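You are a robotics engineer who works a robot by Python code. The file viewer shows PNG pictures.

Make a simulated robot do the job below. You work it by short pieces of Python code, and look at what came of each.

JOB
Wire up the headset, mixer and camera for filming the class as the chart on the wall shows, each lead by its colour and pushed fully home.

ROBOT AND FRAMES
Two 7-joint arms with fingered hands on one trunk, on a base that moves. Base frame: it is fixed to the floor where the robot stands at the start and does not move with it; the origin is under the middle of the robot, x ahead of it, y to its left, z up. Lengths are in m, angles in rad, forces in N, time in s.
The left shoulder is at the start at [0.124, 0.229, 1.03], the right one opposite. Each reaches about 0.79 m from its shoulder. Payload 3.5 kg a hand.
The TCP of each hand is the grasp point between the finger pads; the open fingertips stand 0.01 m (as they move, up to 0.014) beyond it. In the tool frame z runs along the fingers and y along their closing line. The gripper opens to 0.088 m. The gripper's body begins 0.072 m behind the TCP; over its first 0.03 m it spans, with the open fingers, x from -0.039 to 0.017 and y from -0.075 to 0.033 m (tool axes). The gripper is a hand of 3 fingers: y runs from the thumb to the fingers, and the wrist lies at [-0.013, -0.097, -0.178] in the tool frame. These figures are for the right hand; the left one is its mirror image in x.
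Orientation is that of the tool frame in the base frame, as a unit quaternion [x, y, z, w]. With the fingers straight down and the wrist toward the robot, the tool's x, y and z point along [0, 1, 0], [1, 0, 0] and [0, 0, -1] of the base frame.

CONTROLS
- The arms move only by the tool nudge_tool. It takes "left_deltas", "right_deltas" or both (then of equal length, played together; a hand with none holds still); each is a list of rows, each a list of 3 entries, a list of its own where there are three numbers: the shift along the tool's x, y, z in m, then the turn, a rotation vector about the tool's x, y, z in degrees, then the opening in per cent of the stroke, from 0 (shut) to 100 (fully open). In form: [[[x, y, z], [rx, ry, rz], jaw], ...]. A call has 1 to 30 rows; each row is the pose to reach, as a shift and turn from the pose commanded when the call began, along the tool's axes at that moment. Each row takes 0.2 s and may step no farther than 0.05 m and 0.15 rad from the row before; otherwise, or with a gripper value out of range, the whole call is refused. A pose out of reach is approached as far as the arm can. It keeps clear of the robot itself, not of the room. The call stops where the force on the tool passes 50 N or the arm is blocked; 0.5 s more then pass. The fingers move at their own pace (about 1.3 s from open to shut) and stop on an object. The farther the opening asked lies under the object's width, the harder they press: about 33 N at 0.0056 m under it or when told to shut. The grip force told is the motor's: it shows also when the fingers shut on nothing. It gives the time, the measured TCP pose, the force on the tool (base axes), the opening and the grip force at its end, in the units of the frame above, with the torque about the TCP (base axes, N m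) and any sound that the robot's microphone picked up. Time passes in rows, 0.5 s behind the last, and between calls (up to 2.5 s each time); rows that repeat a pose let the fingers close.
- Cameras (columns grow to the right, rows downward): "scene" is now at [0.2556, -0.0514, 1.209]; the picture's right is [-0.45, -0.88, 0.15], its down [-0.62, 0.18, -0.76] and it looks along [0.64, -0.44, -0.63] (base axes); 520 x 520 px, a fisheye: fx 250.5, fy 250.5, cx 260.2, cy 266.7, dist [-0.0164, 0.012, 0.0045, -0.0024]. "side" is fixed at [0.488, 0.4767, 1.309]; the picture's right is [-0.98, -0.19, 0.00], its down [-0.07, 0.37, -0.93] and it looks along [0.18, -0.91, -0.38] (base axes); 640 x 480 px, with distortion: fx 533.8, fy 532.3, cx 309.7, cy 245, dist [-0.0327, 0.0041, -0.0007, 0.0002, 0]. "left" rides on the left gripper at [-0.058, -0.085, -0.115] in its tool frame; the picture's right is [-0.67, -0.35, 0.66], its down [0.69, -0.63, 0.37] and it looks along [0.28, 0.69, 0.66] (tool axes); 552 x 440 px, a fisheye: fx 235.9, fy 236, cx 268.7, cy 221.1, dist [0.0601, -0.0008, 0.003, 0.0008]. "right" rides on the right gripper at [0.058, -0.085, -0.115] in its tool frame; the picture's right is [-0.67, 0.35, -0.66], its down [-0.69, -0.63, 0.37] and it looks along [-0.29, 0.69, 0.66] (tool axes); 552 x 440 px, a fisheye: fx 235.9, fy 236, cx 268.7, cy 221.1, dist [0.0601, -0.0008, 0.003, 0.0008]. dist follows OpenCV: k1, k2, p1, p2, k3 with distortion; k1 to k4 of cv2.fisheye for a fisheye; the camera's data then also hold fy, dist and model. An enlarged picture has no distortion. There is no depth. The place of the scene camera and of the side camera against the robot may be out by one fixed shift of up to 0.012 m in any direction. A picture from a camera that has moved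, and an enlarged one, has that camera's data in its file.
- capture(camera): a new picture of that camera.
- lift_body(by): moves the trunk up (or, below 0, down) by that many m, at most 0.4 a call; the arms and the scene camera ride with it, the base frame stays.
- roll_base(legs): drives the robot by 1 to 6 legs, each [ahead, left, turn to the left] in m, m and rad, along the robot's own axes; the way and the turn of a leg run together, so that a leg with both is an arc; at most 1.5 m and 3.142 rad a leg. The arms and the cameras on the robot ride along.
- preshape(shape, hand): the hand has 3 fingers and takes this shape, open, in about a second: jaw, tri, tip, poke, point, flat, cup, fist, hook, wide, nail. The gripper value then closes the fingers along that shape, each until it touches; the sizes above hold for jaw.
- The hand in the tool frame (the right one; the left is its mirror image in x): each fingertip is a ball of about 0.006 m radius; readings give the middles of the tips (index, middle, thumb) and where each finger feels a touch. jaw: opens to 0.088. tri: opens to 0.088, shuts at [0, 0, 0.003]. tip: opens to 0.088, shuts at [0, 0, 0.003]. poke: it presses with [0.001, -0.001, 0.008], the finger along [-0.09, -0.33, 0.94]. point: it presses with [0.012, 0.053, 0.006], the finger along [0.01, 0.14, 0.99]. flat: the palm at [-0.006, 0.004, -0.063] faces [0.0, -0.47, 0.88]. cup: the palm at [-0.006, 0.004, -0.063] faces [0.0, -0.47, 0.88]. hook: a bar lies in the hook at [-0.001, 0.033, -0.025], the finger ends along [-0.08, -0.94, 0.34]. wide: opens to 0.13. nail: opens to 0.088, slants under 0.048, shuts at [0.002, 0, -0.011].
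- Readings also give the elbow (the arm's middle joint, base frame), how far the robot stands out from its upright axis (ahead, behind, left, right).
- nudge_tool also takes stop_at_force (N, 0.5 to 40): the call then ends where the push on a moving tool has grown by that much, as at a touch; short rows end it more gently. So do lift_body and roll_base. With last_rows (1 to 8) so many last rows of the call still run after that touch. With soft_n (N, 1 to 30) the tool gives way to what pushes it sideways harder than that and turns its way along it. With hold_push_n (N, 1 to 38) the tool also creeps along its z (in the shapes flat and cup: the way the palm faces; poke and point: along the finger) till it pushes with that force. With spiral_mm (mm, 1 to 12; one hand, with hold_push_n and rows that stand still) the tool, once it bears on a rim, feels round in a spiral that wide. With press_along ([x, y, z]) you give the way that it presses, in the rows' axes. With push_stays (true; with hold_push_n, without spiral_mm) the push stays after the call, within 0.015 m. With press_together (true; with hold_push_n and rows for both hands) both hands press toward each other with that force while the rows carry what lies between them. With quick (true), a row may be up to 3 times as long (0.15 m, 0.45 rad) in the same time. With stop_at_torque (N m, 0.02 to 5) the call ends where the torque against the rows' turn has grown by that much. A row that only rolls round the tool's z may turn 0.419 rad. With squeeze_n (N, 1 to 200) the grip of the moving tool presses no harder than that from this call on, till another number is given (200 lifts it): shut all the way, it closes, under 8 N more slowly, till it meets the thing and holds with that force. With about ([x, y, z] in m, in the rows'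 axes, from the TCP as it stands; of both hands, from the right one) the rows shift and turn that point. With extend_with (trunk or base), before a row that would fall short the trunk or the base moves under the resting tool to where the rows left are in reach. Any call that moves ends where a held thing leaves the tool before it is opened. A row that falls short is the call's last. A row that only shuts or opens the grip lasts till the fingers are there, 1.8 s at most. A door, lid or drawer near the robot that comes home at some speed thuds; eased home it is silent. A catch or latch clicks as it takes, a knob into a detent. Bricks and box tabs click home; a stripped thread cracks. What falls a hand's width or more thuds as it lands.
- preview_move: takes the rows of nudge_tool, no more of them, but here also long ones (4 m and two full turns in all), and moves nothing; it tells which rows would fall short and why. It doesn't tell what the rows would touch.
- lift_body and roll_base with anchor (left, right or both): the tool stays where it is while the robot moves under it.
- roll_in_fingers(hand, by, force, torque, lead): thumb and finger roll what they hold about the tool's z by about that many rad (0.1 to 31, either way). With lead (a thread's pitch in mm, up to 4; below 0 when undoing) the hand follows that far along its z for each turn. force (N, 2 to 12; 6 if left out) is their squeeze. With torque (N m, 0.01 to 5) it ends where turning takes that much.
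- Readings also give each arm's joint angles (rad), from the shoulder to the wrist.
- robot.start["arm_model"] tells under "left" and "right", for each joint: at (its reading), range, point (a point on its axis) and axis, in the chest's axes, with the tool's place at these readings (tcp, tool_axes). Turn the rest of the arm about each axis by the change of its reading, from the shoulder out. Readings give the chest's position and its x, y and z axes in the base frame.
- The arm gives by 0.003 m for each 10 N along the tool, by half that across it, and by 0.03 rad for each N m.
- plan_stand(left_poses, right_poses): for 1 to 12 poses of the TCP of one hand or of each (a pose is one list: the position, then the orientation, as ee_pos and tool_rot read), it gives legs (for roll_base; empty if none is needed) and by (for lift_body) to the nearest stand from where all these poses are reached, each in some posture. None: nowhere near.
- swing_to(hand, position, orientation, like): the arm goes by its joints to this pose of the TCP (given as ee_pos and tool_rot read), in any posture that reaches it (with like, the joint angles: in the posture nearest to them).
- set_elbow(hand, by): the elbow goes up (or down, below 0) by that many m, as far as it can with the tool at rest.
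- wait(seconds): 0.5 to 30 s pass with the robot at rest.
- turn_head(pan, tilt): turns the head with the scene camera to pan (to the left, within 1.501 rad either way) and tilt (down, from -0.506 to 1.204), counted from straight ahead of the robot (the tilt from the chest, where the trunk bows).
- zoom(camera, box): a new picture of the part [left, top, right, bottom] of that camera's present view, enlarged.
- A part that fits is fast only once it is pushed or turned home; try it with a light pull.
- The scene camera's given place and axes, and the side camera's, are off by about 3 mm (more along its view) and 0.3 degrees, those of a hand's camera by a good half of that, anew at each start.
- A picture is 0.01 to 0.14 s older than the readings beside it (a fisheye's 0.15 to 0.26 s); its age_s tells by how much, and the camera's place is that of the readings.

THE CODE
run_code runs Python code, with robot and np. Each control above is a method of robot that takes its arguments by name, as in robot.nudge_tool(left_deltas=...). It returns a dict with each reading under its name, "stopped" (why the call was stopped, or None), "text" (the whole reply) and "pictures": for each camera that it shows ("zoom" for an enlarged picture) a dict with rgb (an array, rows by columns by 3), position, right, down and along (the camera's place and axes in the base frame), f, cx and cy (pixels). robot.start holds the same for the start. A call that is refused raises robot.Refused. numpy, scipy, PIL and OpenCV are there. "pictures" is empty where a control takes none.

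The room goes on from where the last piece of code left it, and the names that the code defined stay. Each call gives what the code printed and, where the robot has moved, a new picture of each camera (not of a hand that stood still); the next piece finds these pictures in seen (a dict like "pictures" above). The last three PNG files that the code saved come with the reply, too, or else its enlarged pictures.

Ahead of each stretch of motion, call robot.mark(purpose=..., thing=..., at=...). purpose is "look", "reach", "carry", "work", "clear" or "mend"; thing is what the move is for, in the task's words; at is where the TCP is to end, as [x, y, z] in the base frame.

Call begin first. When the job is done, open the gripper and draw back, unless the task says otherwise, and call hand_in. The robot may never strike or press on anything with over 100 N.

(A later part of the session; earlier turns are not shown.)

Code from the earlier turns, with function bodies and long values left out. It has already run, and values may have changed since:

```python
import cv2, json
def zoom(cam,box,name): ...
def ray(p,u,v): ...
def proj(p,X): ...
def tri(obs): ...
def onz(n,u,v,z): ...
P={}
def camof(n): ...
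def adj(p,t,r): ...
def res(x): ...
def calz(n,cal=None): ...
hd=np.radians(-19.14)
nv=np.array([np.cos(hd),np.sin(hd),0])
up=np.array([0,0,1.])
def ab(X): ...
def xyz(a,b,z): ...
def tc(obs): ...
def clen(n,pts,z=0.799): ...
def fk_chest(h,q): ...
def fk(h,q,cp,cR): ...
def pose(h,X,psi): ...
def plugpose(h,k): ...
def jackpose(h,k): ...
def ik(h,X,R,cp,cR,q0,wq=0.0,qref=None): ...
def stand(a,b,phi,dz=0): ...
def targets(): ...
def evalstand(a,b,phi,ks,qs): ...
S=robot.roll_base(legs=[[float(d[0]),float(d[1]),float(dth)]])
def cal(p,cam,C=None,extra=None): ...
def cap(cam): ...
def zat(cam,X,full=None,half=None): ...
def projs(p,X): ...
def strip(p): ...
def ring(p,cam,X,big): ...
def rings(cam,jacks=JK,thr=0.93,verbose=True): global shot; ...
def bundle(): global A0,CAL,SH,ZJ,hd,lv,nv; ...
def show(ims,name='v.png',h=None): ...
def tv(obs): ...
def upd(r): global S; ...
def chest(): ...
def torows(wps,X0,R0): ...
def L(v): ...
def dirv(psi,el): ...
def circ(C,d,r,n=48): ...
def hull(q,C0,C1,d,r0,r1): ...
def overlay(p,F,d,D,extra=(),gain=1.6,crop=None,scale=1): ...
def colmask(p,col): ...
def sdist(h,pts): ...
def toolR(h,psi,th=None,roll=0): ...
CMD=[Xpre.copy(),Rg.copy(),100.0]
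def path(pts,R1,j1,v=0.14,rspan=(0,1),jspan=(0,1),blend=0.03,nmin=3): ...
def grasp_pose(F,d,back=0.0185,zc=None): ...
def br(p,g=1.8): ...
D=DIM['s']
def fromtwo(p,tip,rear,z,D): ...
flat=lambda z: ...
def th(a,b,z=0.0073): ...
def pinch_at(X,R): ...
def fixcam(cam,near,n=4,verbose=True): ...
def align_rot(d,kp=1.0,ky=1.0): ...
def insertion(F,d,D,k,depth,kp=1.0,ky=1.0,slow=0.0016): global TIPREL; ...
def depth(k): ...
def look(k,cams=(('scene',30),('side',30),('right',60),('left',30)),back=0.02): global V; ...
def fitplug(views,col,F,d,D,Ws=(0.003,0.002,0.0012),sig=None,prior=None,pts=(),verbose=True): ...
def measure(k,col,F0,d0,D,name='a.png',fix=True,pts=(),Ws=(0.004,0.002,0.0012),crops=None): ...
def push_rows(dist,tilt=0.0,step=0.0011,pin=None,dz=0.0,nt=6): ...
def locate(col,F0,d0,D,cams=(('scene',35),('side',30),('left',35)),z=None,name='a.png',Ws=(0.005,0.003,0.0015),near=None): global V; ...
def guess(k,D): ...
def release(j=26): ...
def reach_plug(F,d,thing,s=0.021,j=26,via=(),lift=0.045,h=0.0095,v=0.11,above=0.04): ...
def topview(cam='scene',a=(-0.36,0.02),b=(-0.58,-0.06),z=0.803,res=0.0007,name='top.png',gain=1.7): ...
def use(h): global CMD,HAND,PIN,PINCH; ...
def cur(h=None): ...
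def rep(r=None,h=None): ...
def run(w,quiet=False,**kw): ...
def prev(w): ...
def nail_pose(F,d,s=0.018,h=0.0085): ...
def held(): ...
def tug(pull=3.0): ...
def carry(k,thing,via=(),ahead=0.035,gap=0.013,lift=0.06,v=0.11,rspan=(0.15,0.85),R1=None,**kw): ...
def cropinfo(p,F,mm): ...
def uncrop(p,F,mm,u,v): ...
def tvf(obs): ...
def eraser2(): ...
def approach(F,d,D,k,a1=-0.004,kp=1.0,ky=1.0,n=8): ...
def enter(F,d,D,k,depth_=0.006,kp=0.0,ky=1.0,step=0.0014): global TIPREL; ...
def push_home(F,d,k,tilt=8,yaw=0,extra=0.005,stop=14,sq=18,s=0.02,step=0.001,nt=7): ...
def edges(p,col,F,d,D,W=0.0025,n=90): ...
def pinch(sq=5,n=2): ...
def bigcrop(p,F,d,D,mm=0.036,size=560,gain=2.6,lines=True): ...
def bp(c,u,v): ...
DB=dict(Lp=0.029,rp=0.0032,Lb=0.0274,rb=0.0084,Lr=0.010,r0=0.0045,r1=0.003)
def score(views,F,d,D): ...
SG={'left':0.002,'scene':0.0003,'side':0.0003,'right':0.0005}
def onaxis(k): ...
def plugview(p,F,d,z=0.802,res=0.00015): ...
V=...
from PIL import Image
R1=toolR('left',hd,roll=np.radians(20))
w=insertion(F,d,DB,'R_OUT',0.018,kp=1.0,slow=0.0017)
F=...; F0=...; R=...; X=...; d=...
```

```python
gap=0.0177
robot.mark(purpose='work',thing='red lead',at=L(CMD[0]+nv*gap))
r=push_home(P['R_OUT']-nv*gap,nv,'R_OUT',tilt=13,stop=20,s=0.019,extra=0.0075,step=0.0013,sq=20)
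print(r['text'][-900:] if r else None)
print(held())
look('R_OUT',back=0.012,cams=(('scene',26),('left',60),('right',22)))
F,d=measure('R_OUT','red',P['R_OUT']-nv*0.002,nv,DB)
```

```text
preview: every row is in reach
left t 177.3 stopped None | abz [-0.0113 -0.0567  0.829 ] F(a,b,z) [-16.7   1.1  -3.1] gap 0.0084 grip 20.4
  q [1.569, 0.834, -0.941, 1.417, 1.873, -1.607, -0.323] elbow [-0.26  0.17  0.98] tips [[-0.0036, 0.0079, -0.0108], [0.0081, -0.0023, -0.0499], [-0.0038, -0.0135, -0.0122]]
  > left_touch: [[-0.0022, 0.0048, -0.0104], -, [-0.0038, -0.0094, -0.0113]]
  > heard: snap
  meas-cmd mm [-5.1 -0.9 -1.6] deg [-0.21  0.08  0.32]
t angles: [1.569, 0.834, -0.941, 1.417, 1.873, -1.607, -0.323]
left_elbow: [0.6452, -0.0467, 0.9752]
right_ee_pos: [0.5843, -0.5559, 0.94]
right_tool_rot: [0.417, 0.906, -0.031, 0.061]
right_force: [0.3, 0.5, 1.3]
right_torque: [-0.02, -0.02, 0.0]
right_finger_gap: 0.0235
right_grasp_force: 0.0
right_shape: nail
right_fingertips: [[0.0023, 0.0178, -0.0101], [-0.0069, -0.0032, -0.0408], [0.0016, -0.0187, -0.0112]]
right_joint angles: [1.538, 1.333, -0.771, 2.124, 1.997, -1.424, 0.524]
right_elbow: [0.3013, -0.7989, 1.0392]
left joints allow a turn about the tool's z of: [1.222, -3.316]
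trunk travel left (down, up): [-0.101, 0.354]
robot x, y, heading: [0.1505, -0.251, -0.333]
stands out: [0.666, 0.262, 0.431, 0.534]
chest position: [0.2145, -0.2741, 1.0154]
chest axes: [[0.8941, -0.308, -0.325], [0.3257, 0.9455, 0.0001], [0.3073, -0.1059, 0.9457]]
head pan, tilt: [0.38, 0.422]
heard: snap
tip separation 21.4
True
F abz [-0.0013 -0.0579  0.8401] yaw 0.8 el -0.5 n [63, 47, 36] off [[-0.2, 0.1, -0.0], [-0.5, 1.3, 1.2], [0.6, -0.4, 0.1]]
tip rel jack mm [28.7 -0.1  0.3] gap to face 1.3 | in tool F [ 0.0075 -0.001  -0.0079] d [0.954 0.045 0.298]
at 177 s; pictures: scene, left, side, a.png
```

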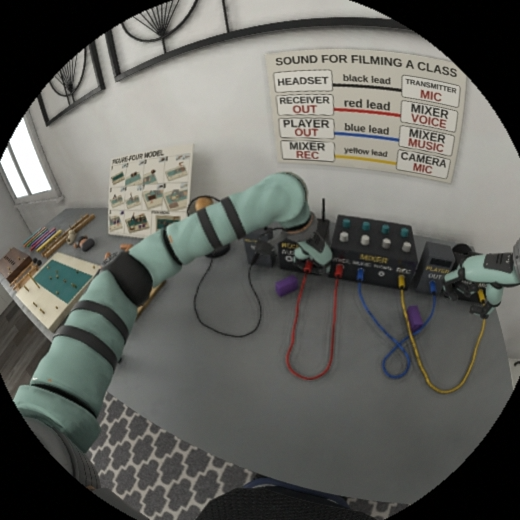

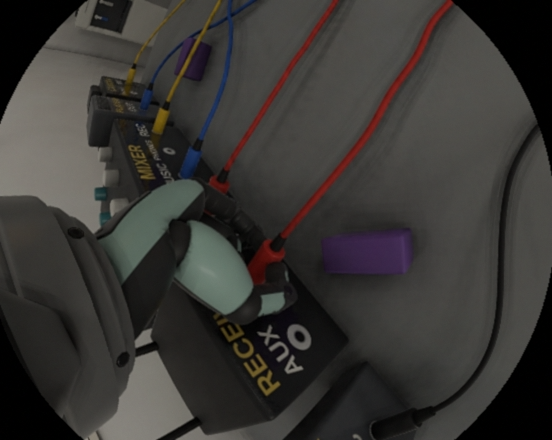

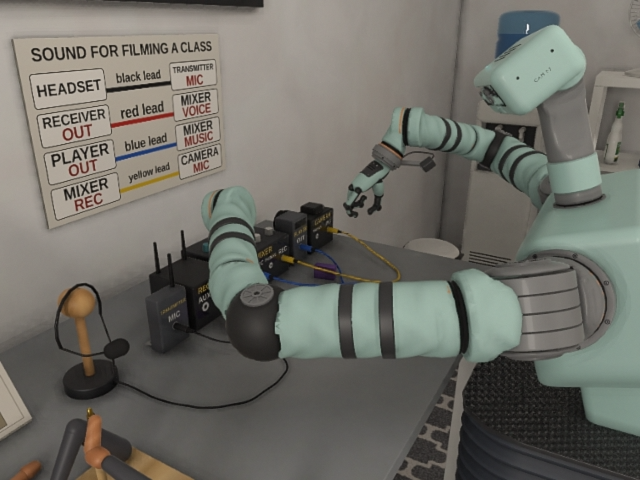

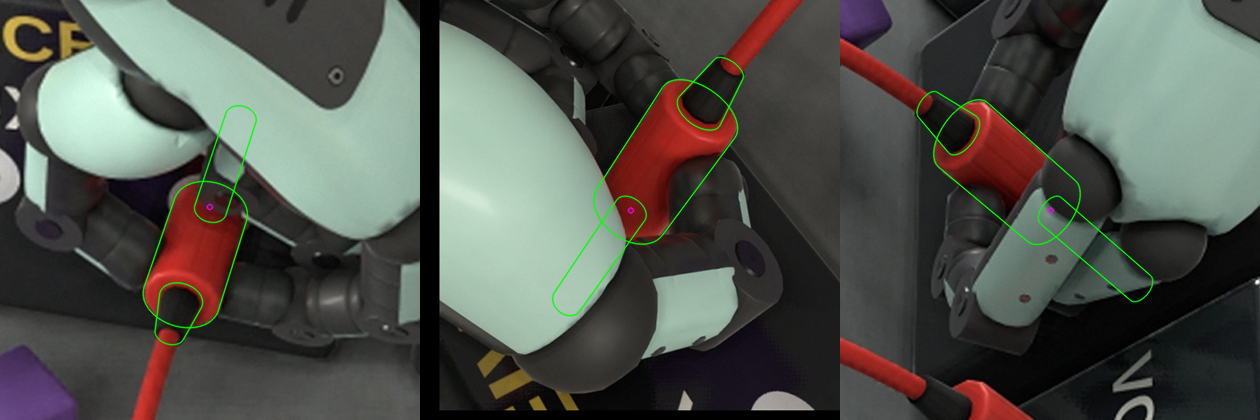

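```python
for k in ('R_OUT','VOICE'):
    look(k,back=0.012,cams=(('scene',24),('right',22)))
    views=list(V.values())
    for p in views: p['fix'],n=fixcam(p['cam'],P[k],verbose=False)
    Fk,dk,_,off=fitplug(views,'red',P[k]-nv*0.001,nv,DB,sig=SG,prior=onaxis(k))
    print(k,'gap',round(-(Fk-P[k])@nv*1e3,2))
    show([bigcrop(p,Fk+o,dk,DB,mm=0.03) for p,o in zip(views,off)],k+'.png')
print(S['left_force'])
```

```text
F abz [-0.0006 -0.0576  0.8396] yaw 0.5 el -0.0 n [62, 36] off [[-0.1, -0.2, -0.1], [0.4, -0.2, 0.2]]
R_OUT gap 0.56
F abz [-0.0009 -0.1245  0.8397] yaw -0.3 el -0.2 n [81, 80] off [[-0.1, -0.0, 0.0], [0.2, -0.6, 0.5]]
VOICE gap 0.88
[-15.4, 6.6, -3.1]
at 177 s; pictures: R_OUT.png, VOICE.png
```

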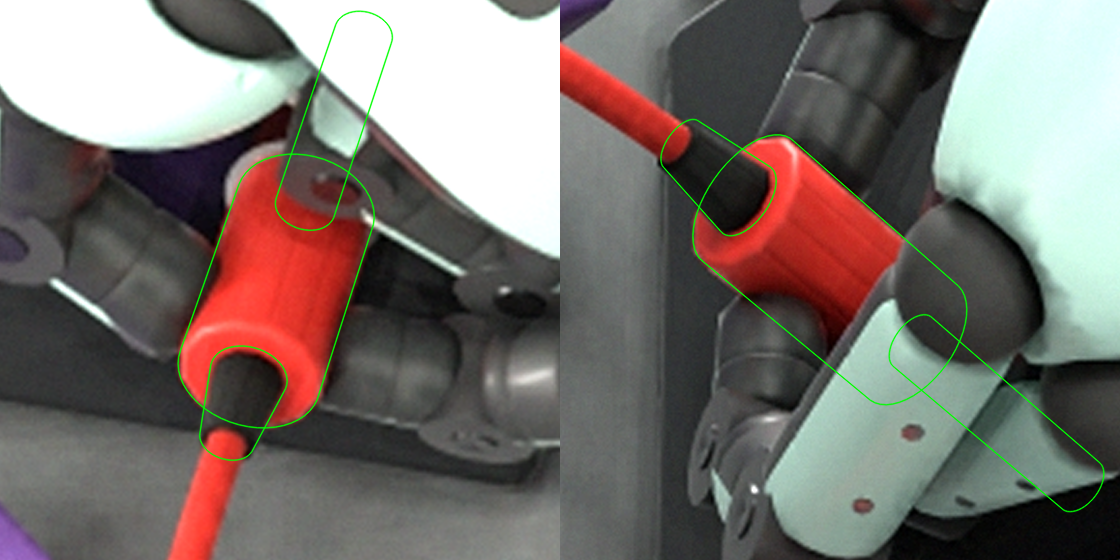

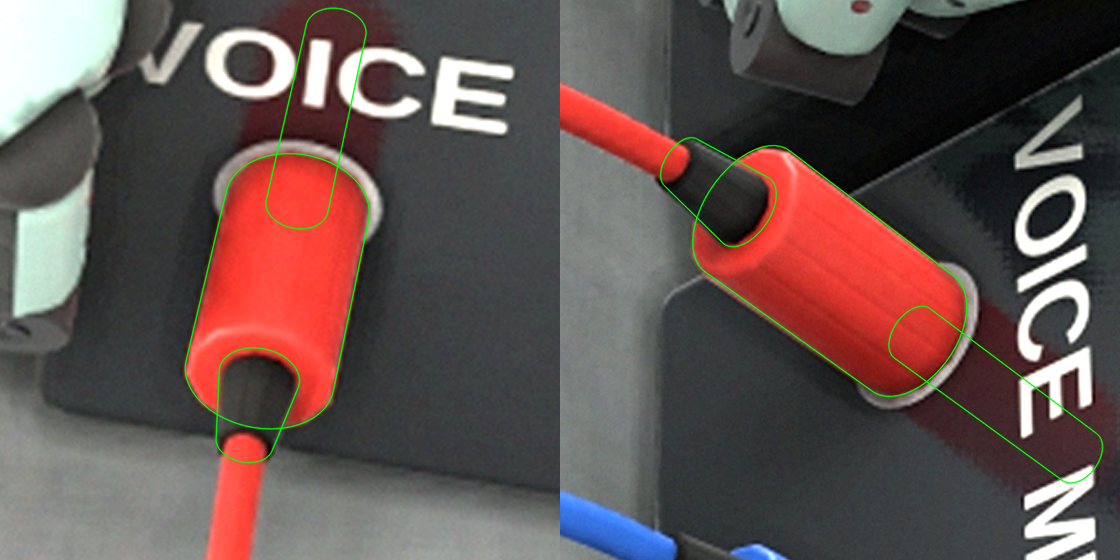

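```python
X0,R0,j0=CMD[0].copy(),CMD[1].copy(),CMD[2]
robot.mark(purpose='work',thing='red lead',at=L(X0-nv*0.0075))
r=run([(X0-nv*0.004,R0,0),(X0-nv*0.0065,R0,0),(X0-nv*0.0078,R0,0)])
f=np.array(S['left_force'])@nv;print('axial',f)
if not r['stopped']:
    X1=CMD[0].copy();Xe=xyz(-0.20,0.06,0.96)
    robot.mark(purpose='clear',thing='red lead',at=L(Xe))
    r=run([(X1-R0[:,1]*0.0015,R0,27)])
    t=np.array(S['left_fingertips']);X,R=cur()
    print([(ab(X+R@t[i])-ab(P['R_OUT'])).round(4) for i in (0,2)])
    if not r['stopped'] and np.linalg.norm(t[0]-t[2])>0.032:
        dirw=(-R0[:,2]+up);dirw-=nv*(dirw@nv);dirw/=np.linalg.norm(dirw)
        w=path([CMD[0]+dirw*0.055-nv*0.018,Xe],toolR('left',hd),60,v=0.12,blend=0.03,rspan=(0.3,1),jspan=(0.35,1))
        if prev(w): r=run(w)
```

```text
left t 178.1 stopped None | abz [-0.0124 -0.0552  0.8279] F(a,b,z) [-1.5 -0.1 -0.1] gap 0.0081 grip 17.9
  q [1.564, 0.848, -0.941, 1.447, 1.871, -1.607, -0.302] elbow [-0.26  0.18  0.98] tips [[-0.0036, 0.0079, -0.0108], [0.0081, -0.0023, -0.0499], [-0.0017, -0.0131, -0.011]]
  > left_touch: [[-0.0025, 0.0053, -0.011], -, [-0.0023, -0.0095, -0.0114]]
  meas-cmd mm [ 1.5  0.6 -2.7] deg [-0.04  0.01  0.01]
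axial -1.5476974784095354
left t 179.4 stopped None | abz [-0.0154 -0.0531  0.8289] F(a,b,z) [-0.4  0.4  0.2] gap 0.0254 grip 0.1
  q [1.562, 0.857, -0.939, 1.454, 1.874, -1.609, -0.3] elbow [-0.26  0.17  0.97] tips [[-0.0011, 0.0177, -0.0114], [0.0074, -0.0025, -0.0403], [-0.002, -0.0185, -0.0115]]
  meas-cmd mm [-1.4  1.3 -2.2] deg [-0.04  0.01  0.01]
[array([-0.0188, -0.0161, -0.0067]), array([-0.0216,  0.0179,  0.0053])]
preview: every row is in reach
left t 182.6 stopped None | abz [-0.2008  0.0602  0.9588] F(a,b,z) [ 0.3  0.  -0.7] gap 0.0515 grip 0.1
  q [1.265, 1.667, -0.548, 2.018, 2.676, -1.499, -0.429] elbow [-0.44  0.33  1.06] tips [[0.0012, 0.0317, -0.0078], [0.0075, -0.0031, -0.0397], [0.0005, -0.0327, -0.0096]]
  meas-cmd mm [-0.8  0.2 -1.2] deg [ 0.22 -0.01 -0.23]
at 183 s; pictures: scene, left, side
```

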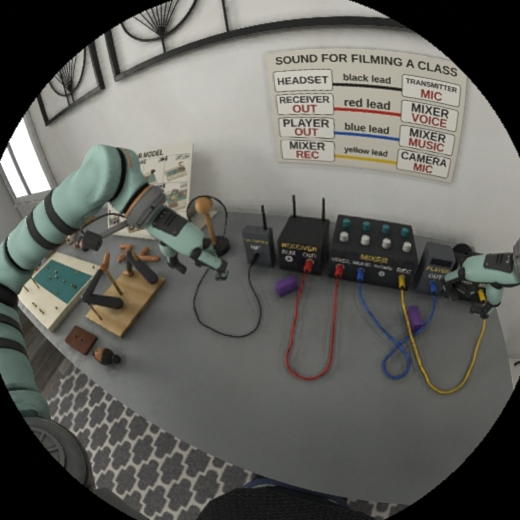

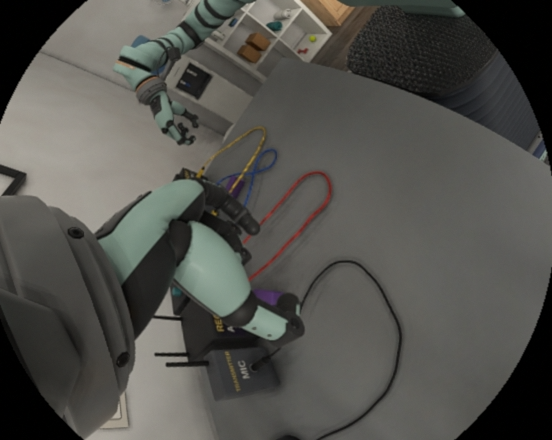

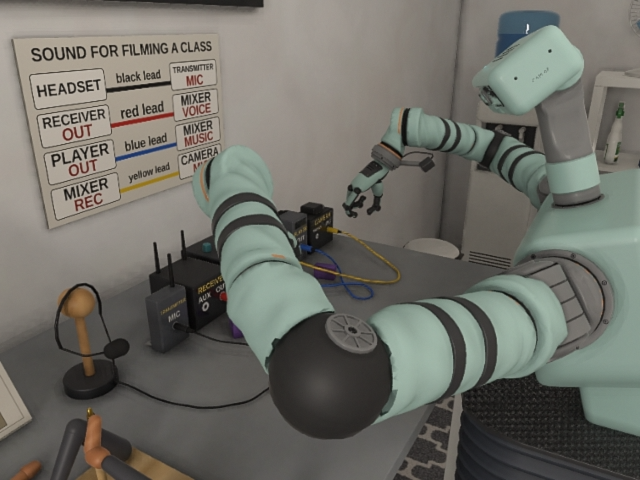

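```python
rows=[]
for k,col,DD in (('T_MIC','blk',D),('R_OUT','red',DB),('VOICE','red',DB),('MUSIC','blu',D),('REC','yel',D),('P_OUT','blu',D),('C_MIC','yel',D)):
    look(k,back=0.010,cams=(('scene',22),('right',26),('side',22)))
    ims=[]
    for c in ('scene','right','side'):
        if c in V:
            im=br(V[c],2.2);h,w_=im.shape[:2];m=min(h,w_);im=im[(h-m)//2:(h+m)//2,(w_-m)//2:(w_+m)//2]
            ims.append(cv2.resize(im,(260,260),interpolation=cv2.INTER_AREA))
        else: ims.append(np.zeros((260,260,3),np.uint8))
    rows.append(np.vstack(ims))
Image.fromarray(np.hstack(rows)).save('all.png')
topview(a=(-0.33,0.14),b=(-0.56,0.28),name='top.png')
p=robot.zoom(camera='scene',box=[255,40,475,190])['pictures']['zoom'];Image.fromarray(p['rgb']).save('chart.png')
```

```text
at 183 s; pictures: all.png, top.png, chart.png
```

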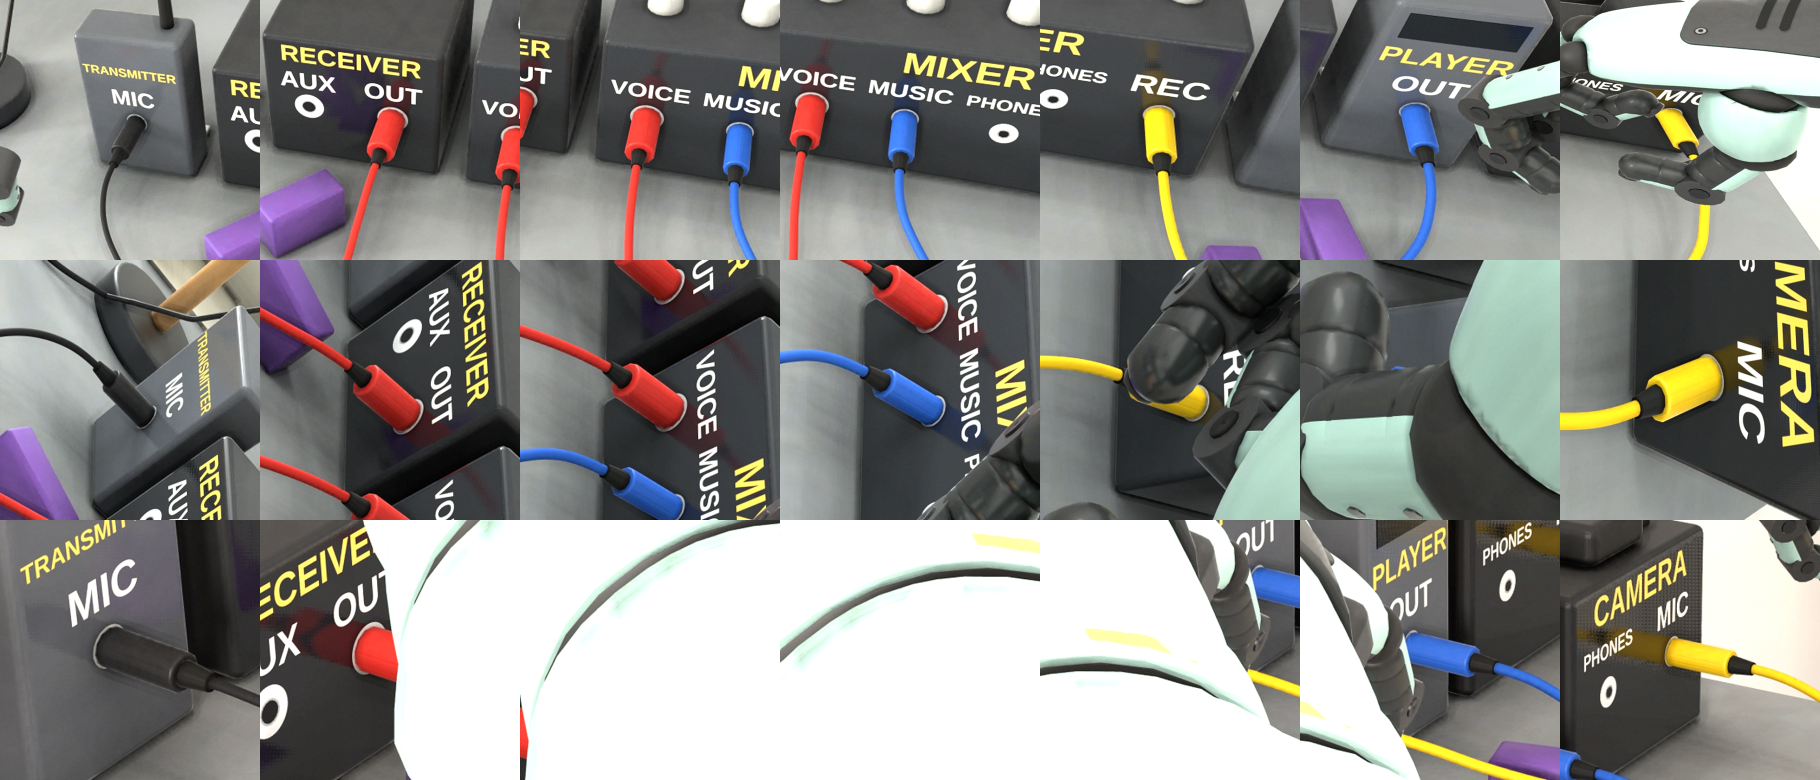

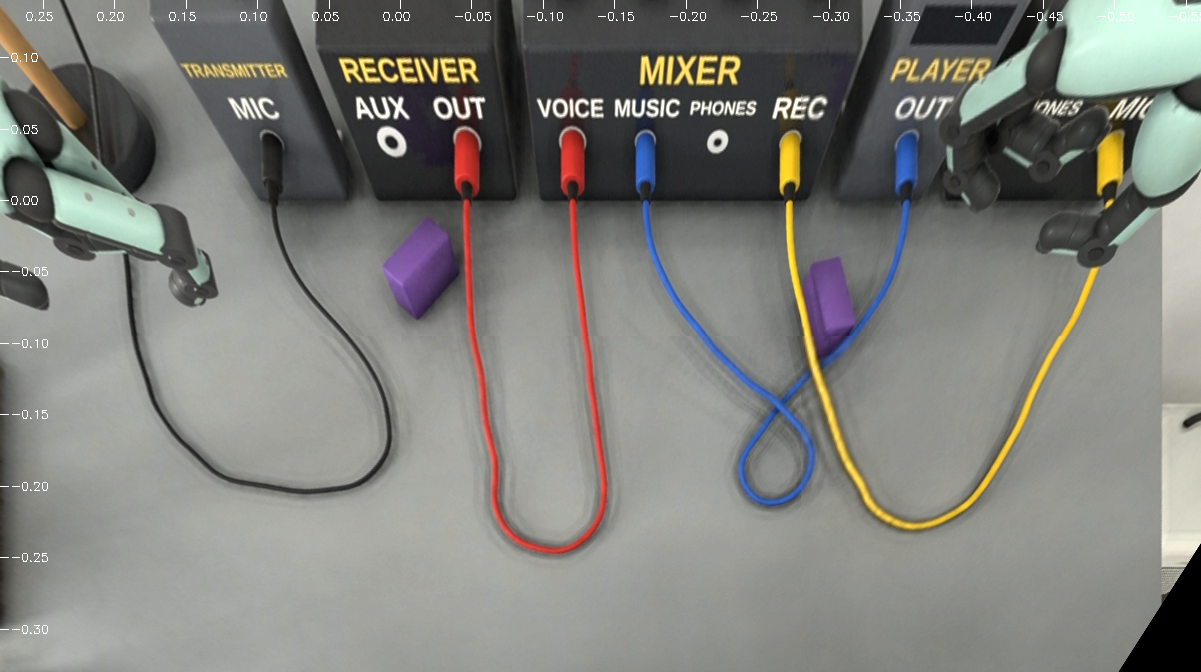

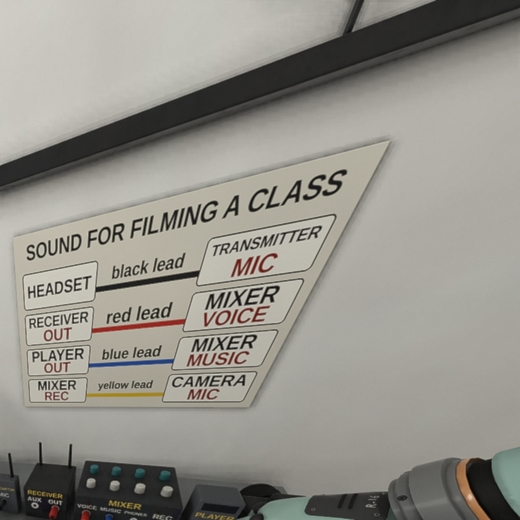

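```python
for k,col,DD,cams in (('R_OUT','red',DB,(('scene',24),('right',22))),('VOICE','red',DB,(('scene',24),('right',22))),('MUSIC','blu',D,(('scene',24),('right',22)))):
    look(k,back=0.012,cams=cams);views=list(V.values())
    for p in views: p['fix'],n=fixcam(p['cam'],P[k],verbose=False)
    Fk,dk,_,off=fitplug(views,col,P[k]-nv*0.001,nv,DD,sig=SG,prior=onaxis(k),verbose=False)
    print(k,'gap mm',round(-(Fk-P[k])@nv*1e3,2))
try: print(eraser2())
except Exception as e: print('er',e)
use('right')
Xe=CMD[0]-nv*0.05+up*0.03
robot.mark(purpose='clear',thing='leads',at=L(Xe))
w=path([Xe],CMD[1].copy(),70,v=0.08,nmin=5)
if prev(w): r=run(w)
```

```text
R_OUT gap mm 0.96
VOICE gap mm 1.06
MUSIC gap mm 0.93
[[[ 91  90  91]
  [ 93  93  93]
  [ 91  91  91]
  ...
  [147 144 136]
  [142 138 131]
  [144 138 131]]

 [[ 93  93  93]
  [ 91  91  91]
  [ 91  90  91]
  ...
  [145 140 133]
  [142 136 129]
  [142 138 131]]

 [[ 90  90  90]
  [ 90  91  90]
  [ 90  90  91]
  ...
  [142 138 131]
  [145 142 135]
  [144 142 135]]

 ...

 [[167 163 156]
  [167 165 156]
  [165 163 154]
  ...
  [145 142 135]
  [145 142 136]
  [145 140 135]]

 [[165 162 154]
  [165 163 154]
  [163 162 154]
  ...
  [142 138 131]
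  [142 140 133]
  [142 138 131]]

 [[165 163 154]
  [167 165 156]
  [167 165 156]
  ...
  [144 140 133]
  [140 136 129]
  [140 138 131]]]
preview: every row is in reach
right t 184.2 stopped None | abz [-0.2003 -0.3305  0.9685] F(a,b,z) [ 0.1 -0.5 -0.2] gap 0.0611 grip 0.0
  q [1.614, 1.435, -0.731, 2.269, 2.11, -1.452, 0.644] elbow [-0.36 -0.67  1.06] tips [[-0.0002, 0.0365, -0.0026], [-0.0069, -0.0032, -0.0408], [0.0005, -0.0367, -0.0046]]
  meas-cmd mm [-0.3 -0.5 -1.5] deg [0.42 0.11 0.1 ]
at 184 s; pictures: scene, right, side, 2516_zoom.png, 2517_zoom.png, 2518_zoom.png
```

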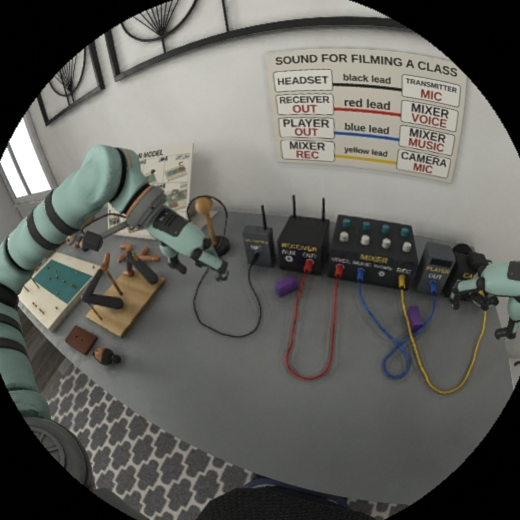

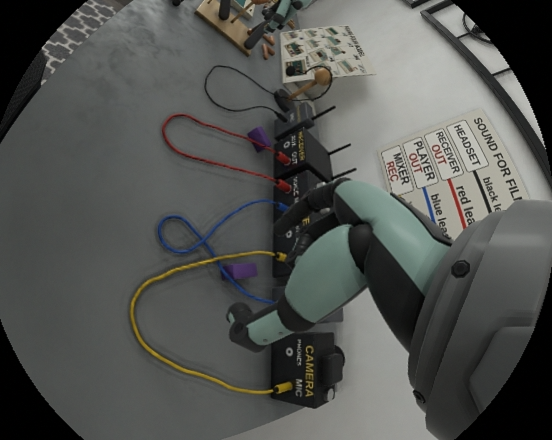

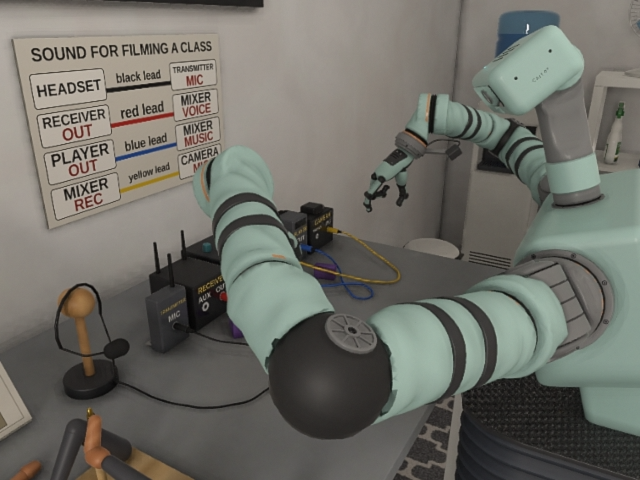

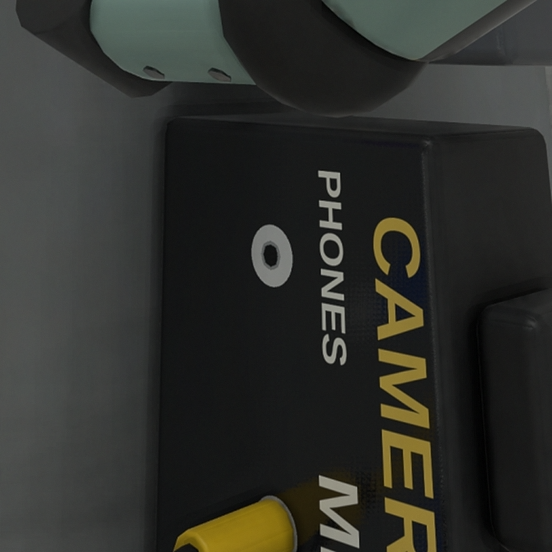

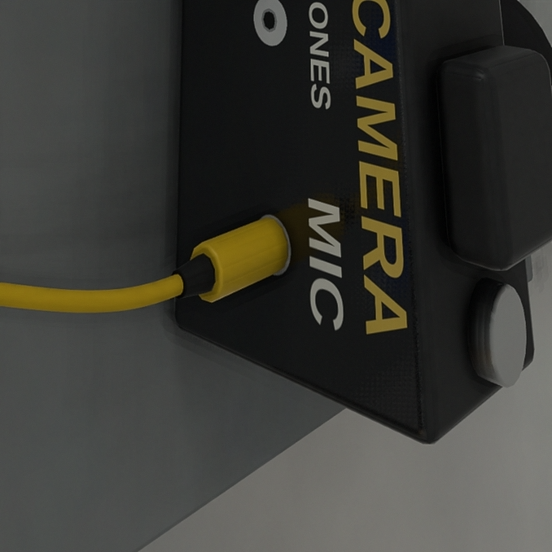

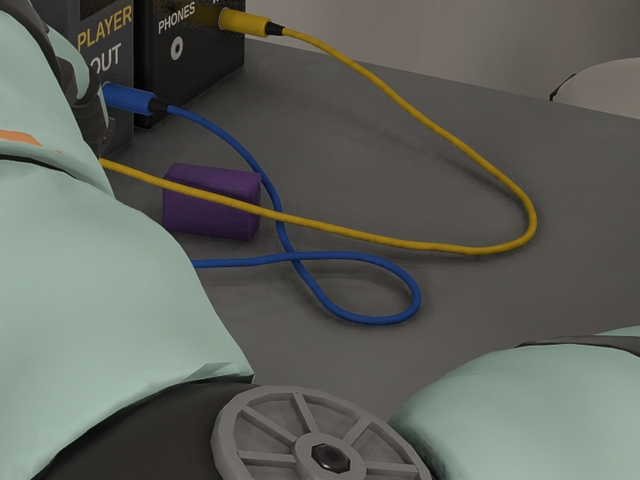

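Request:
hand_in()

```text
Handed in.
```

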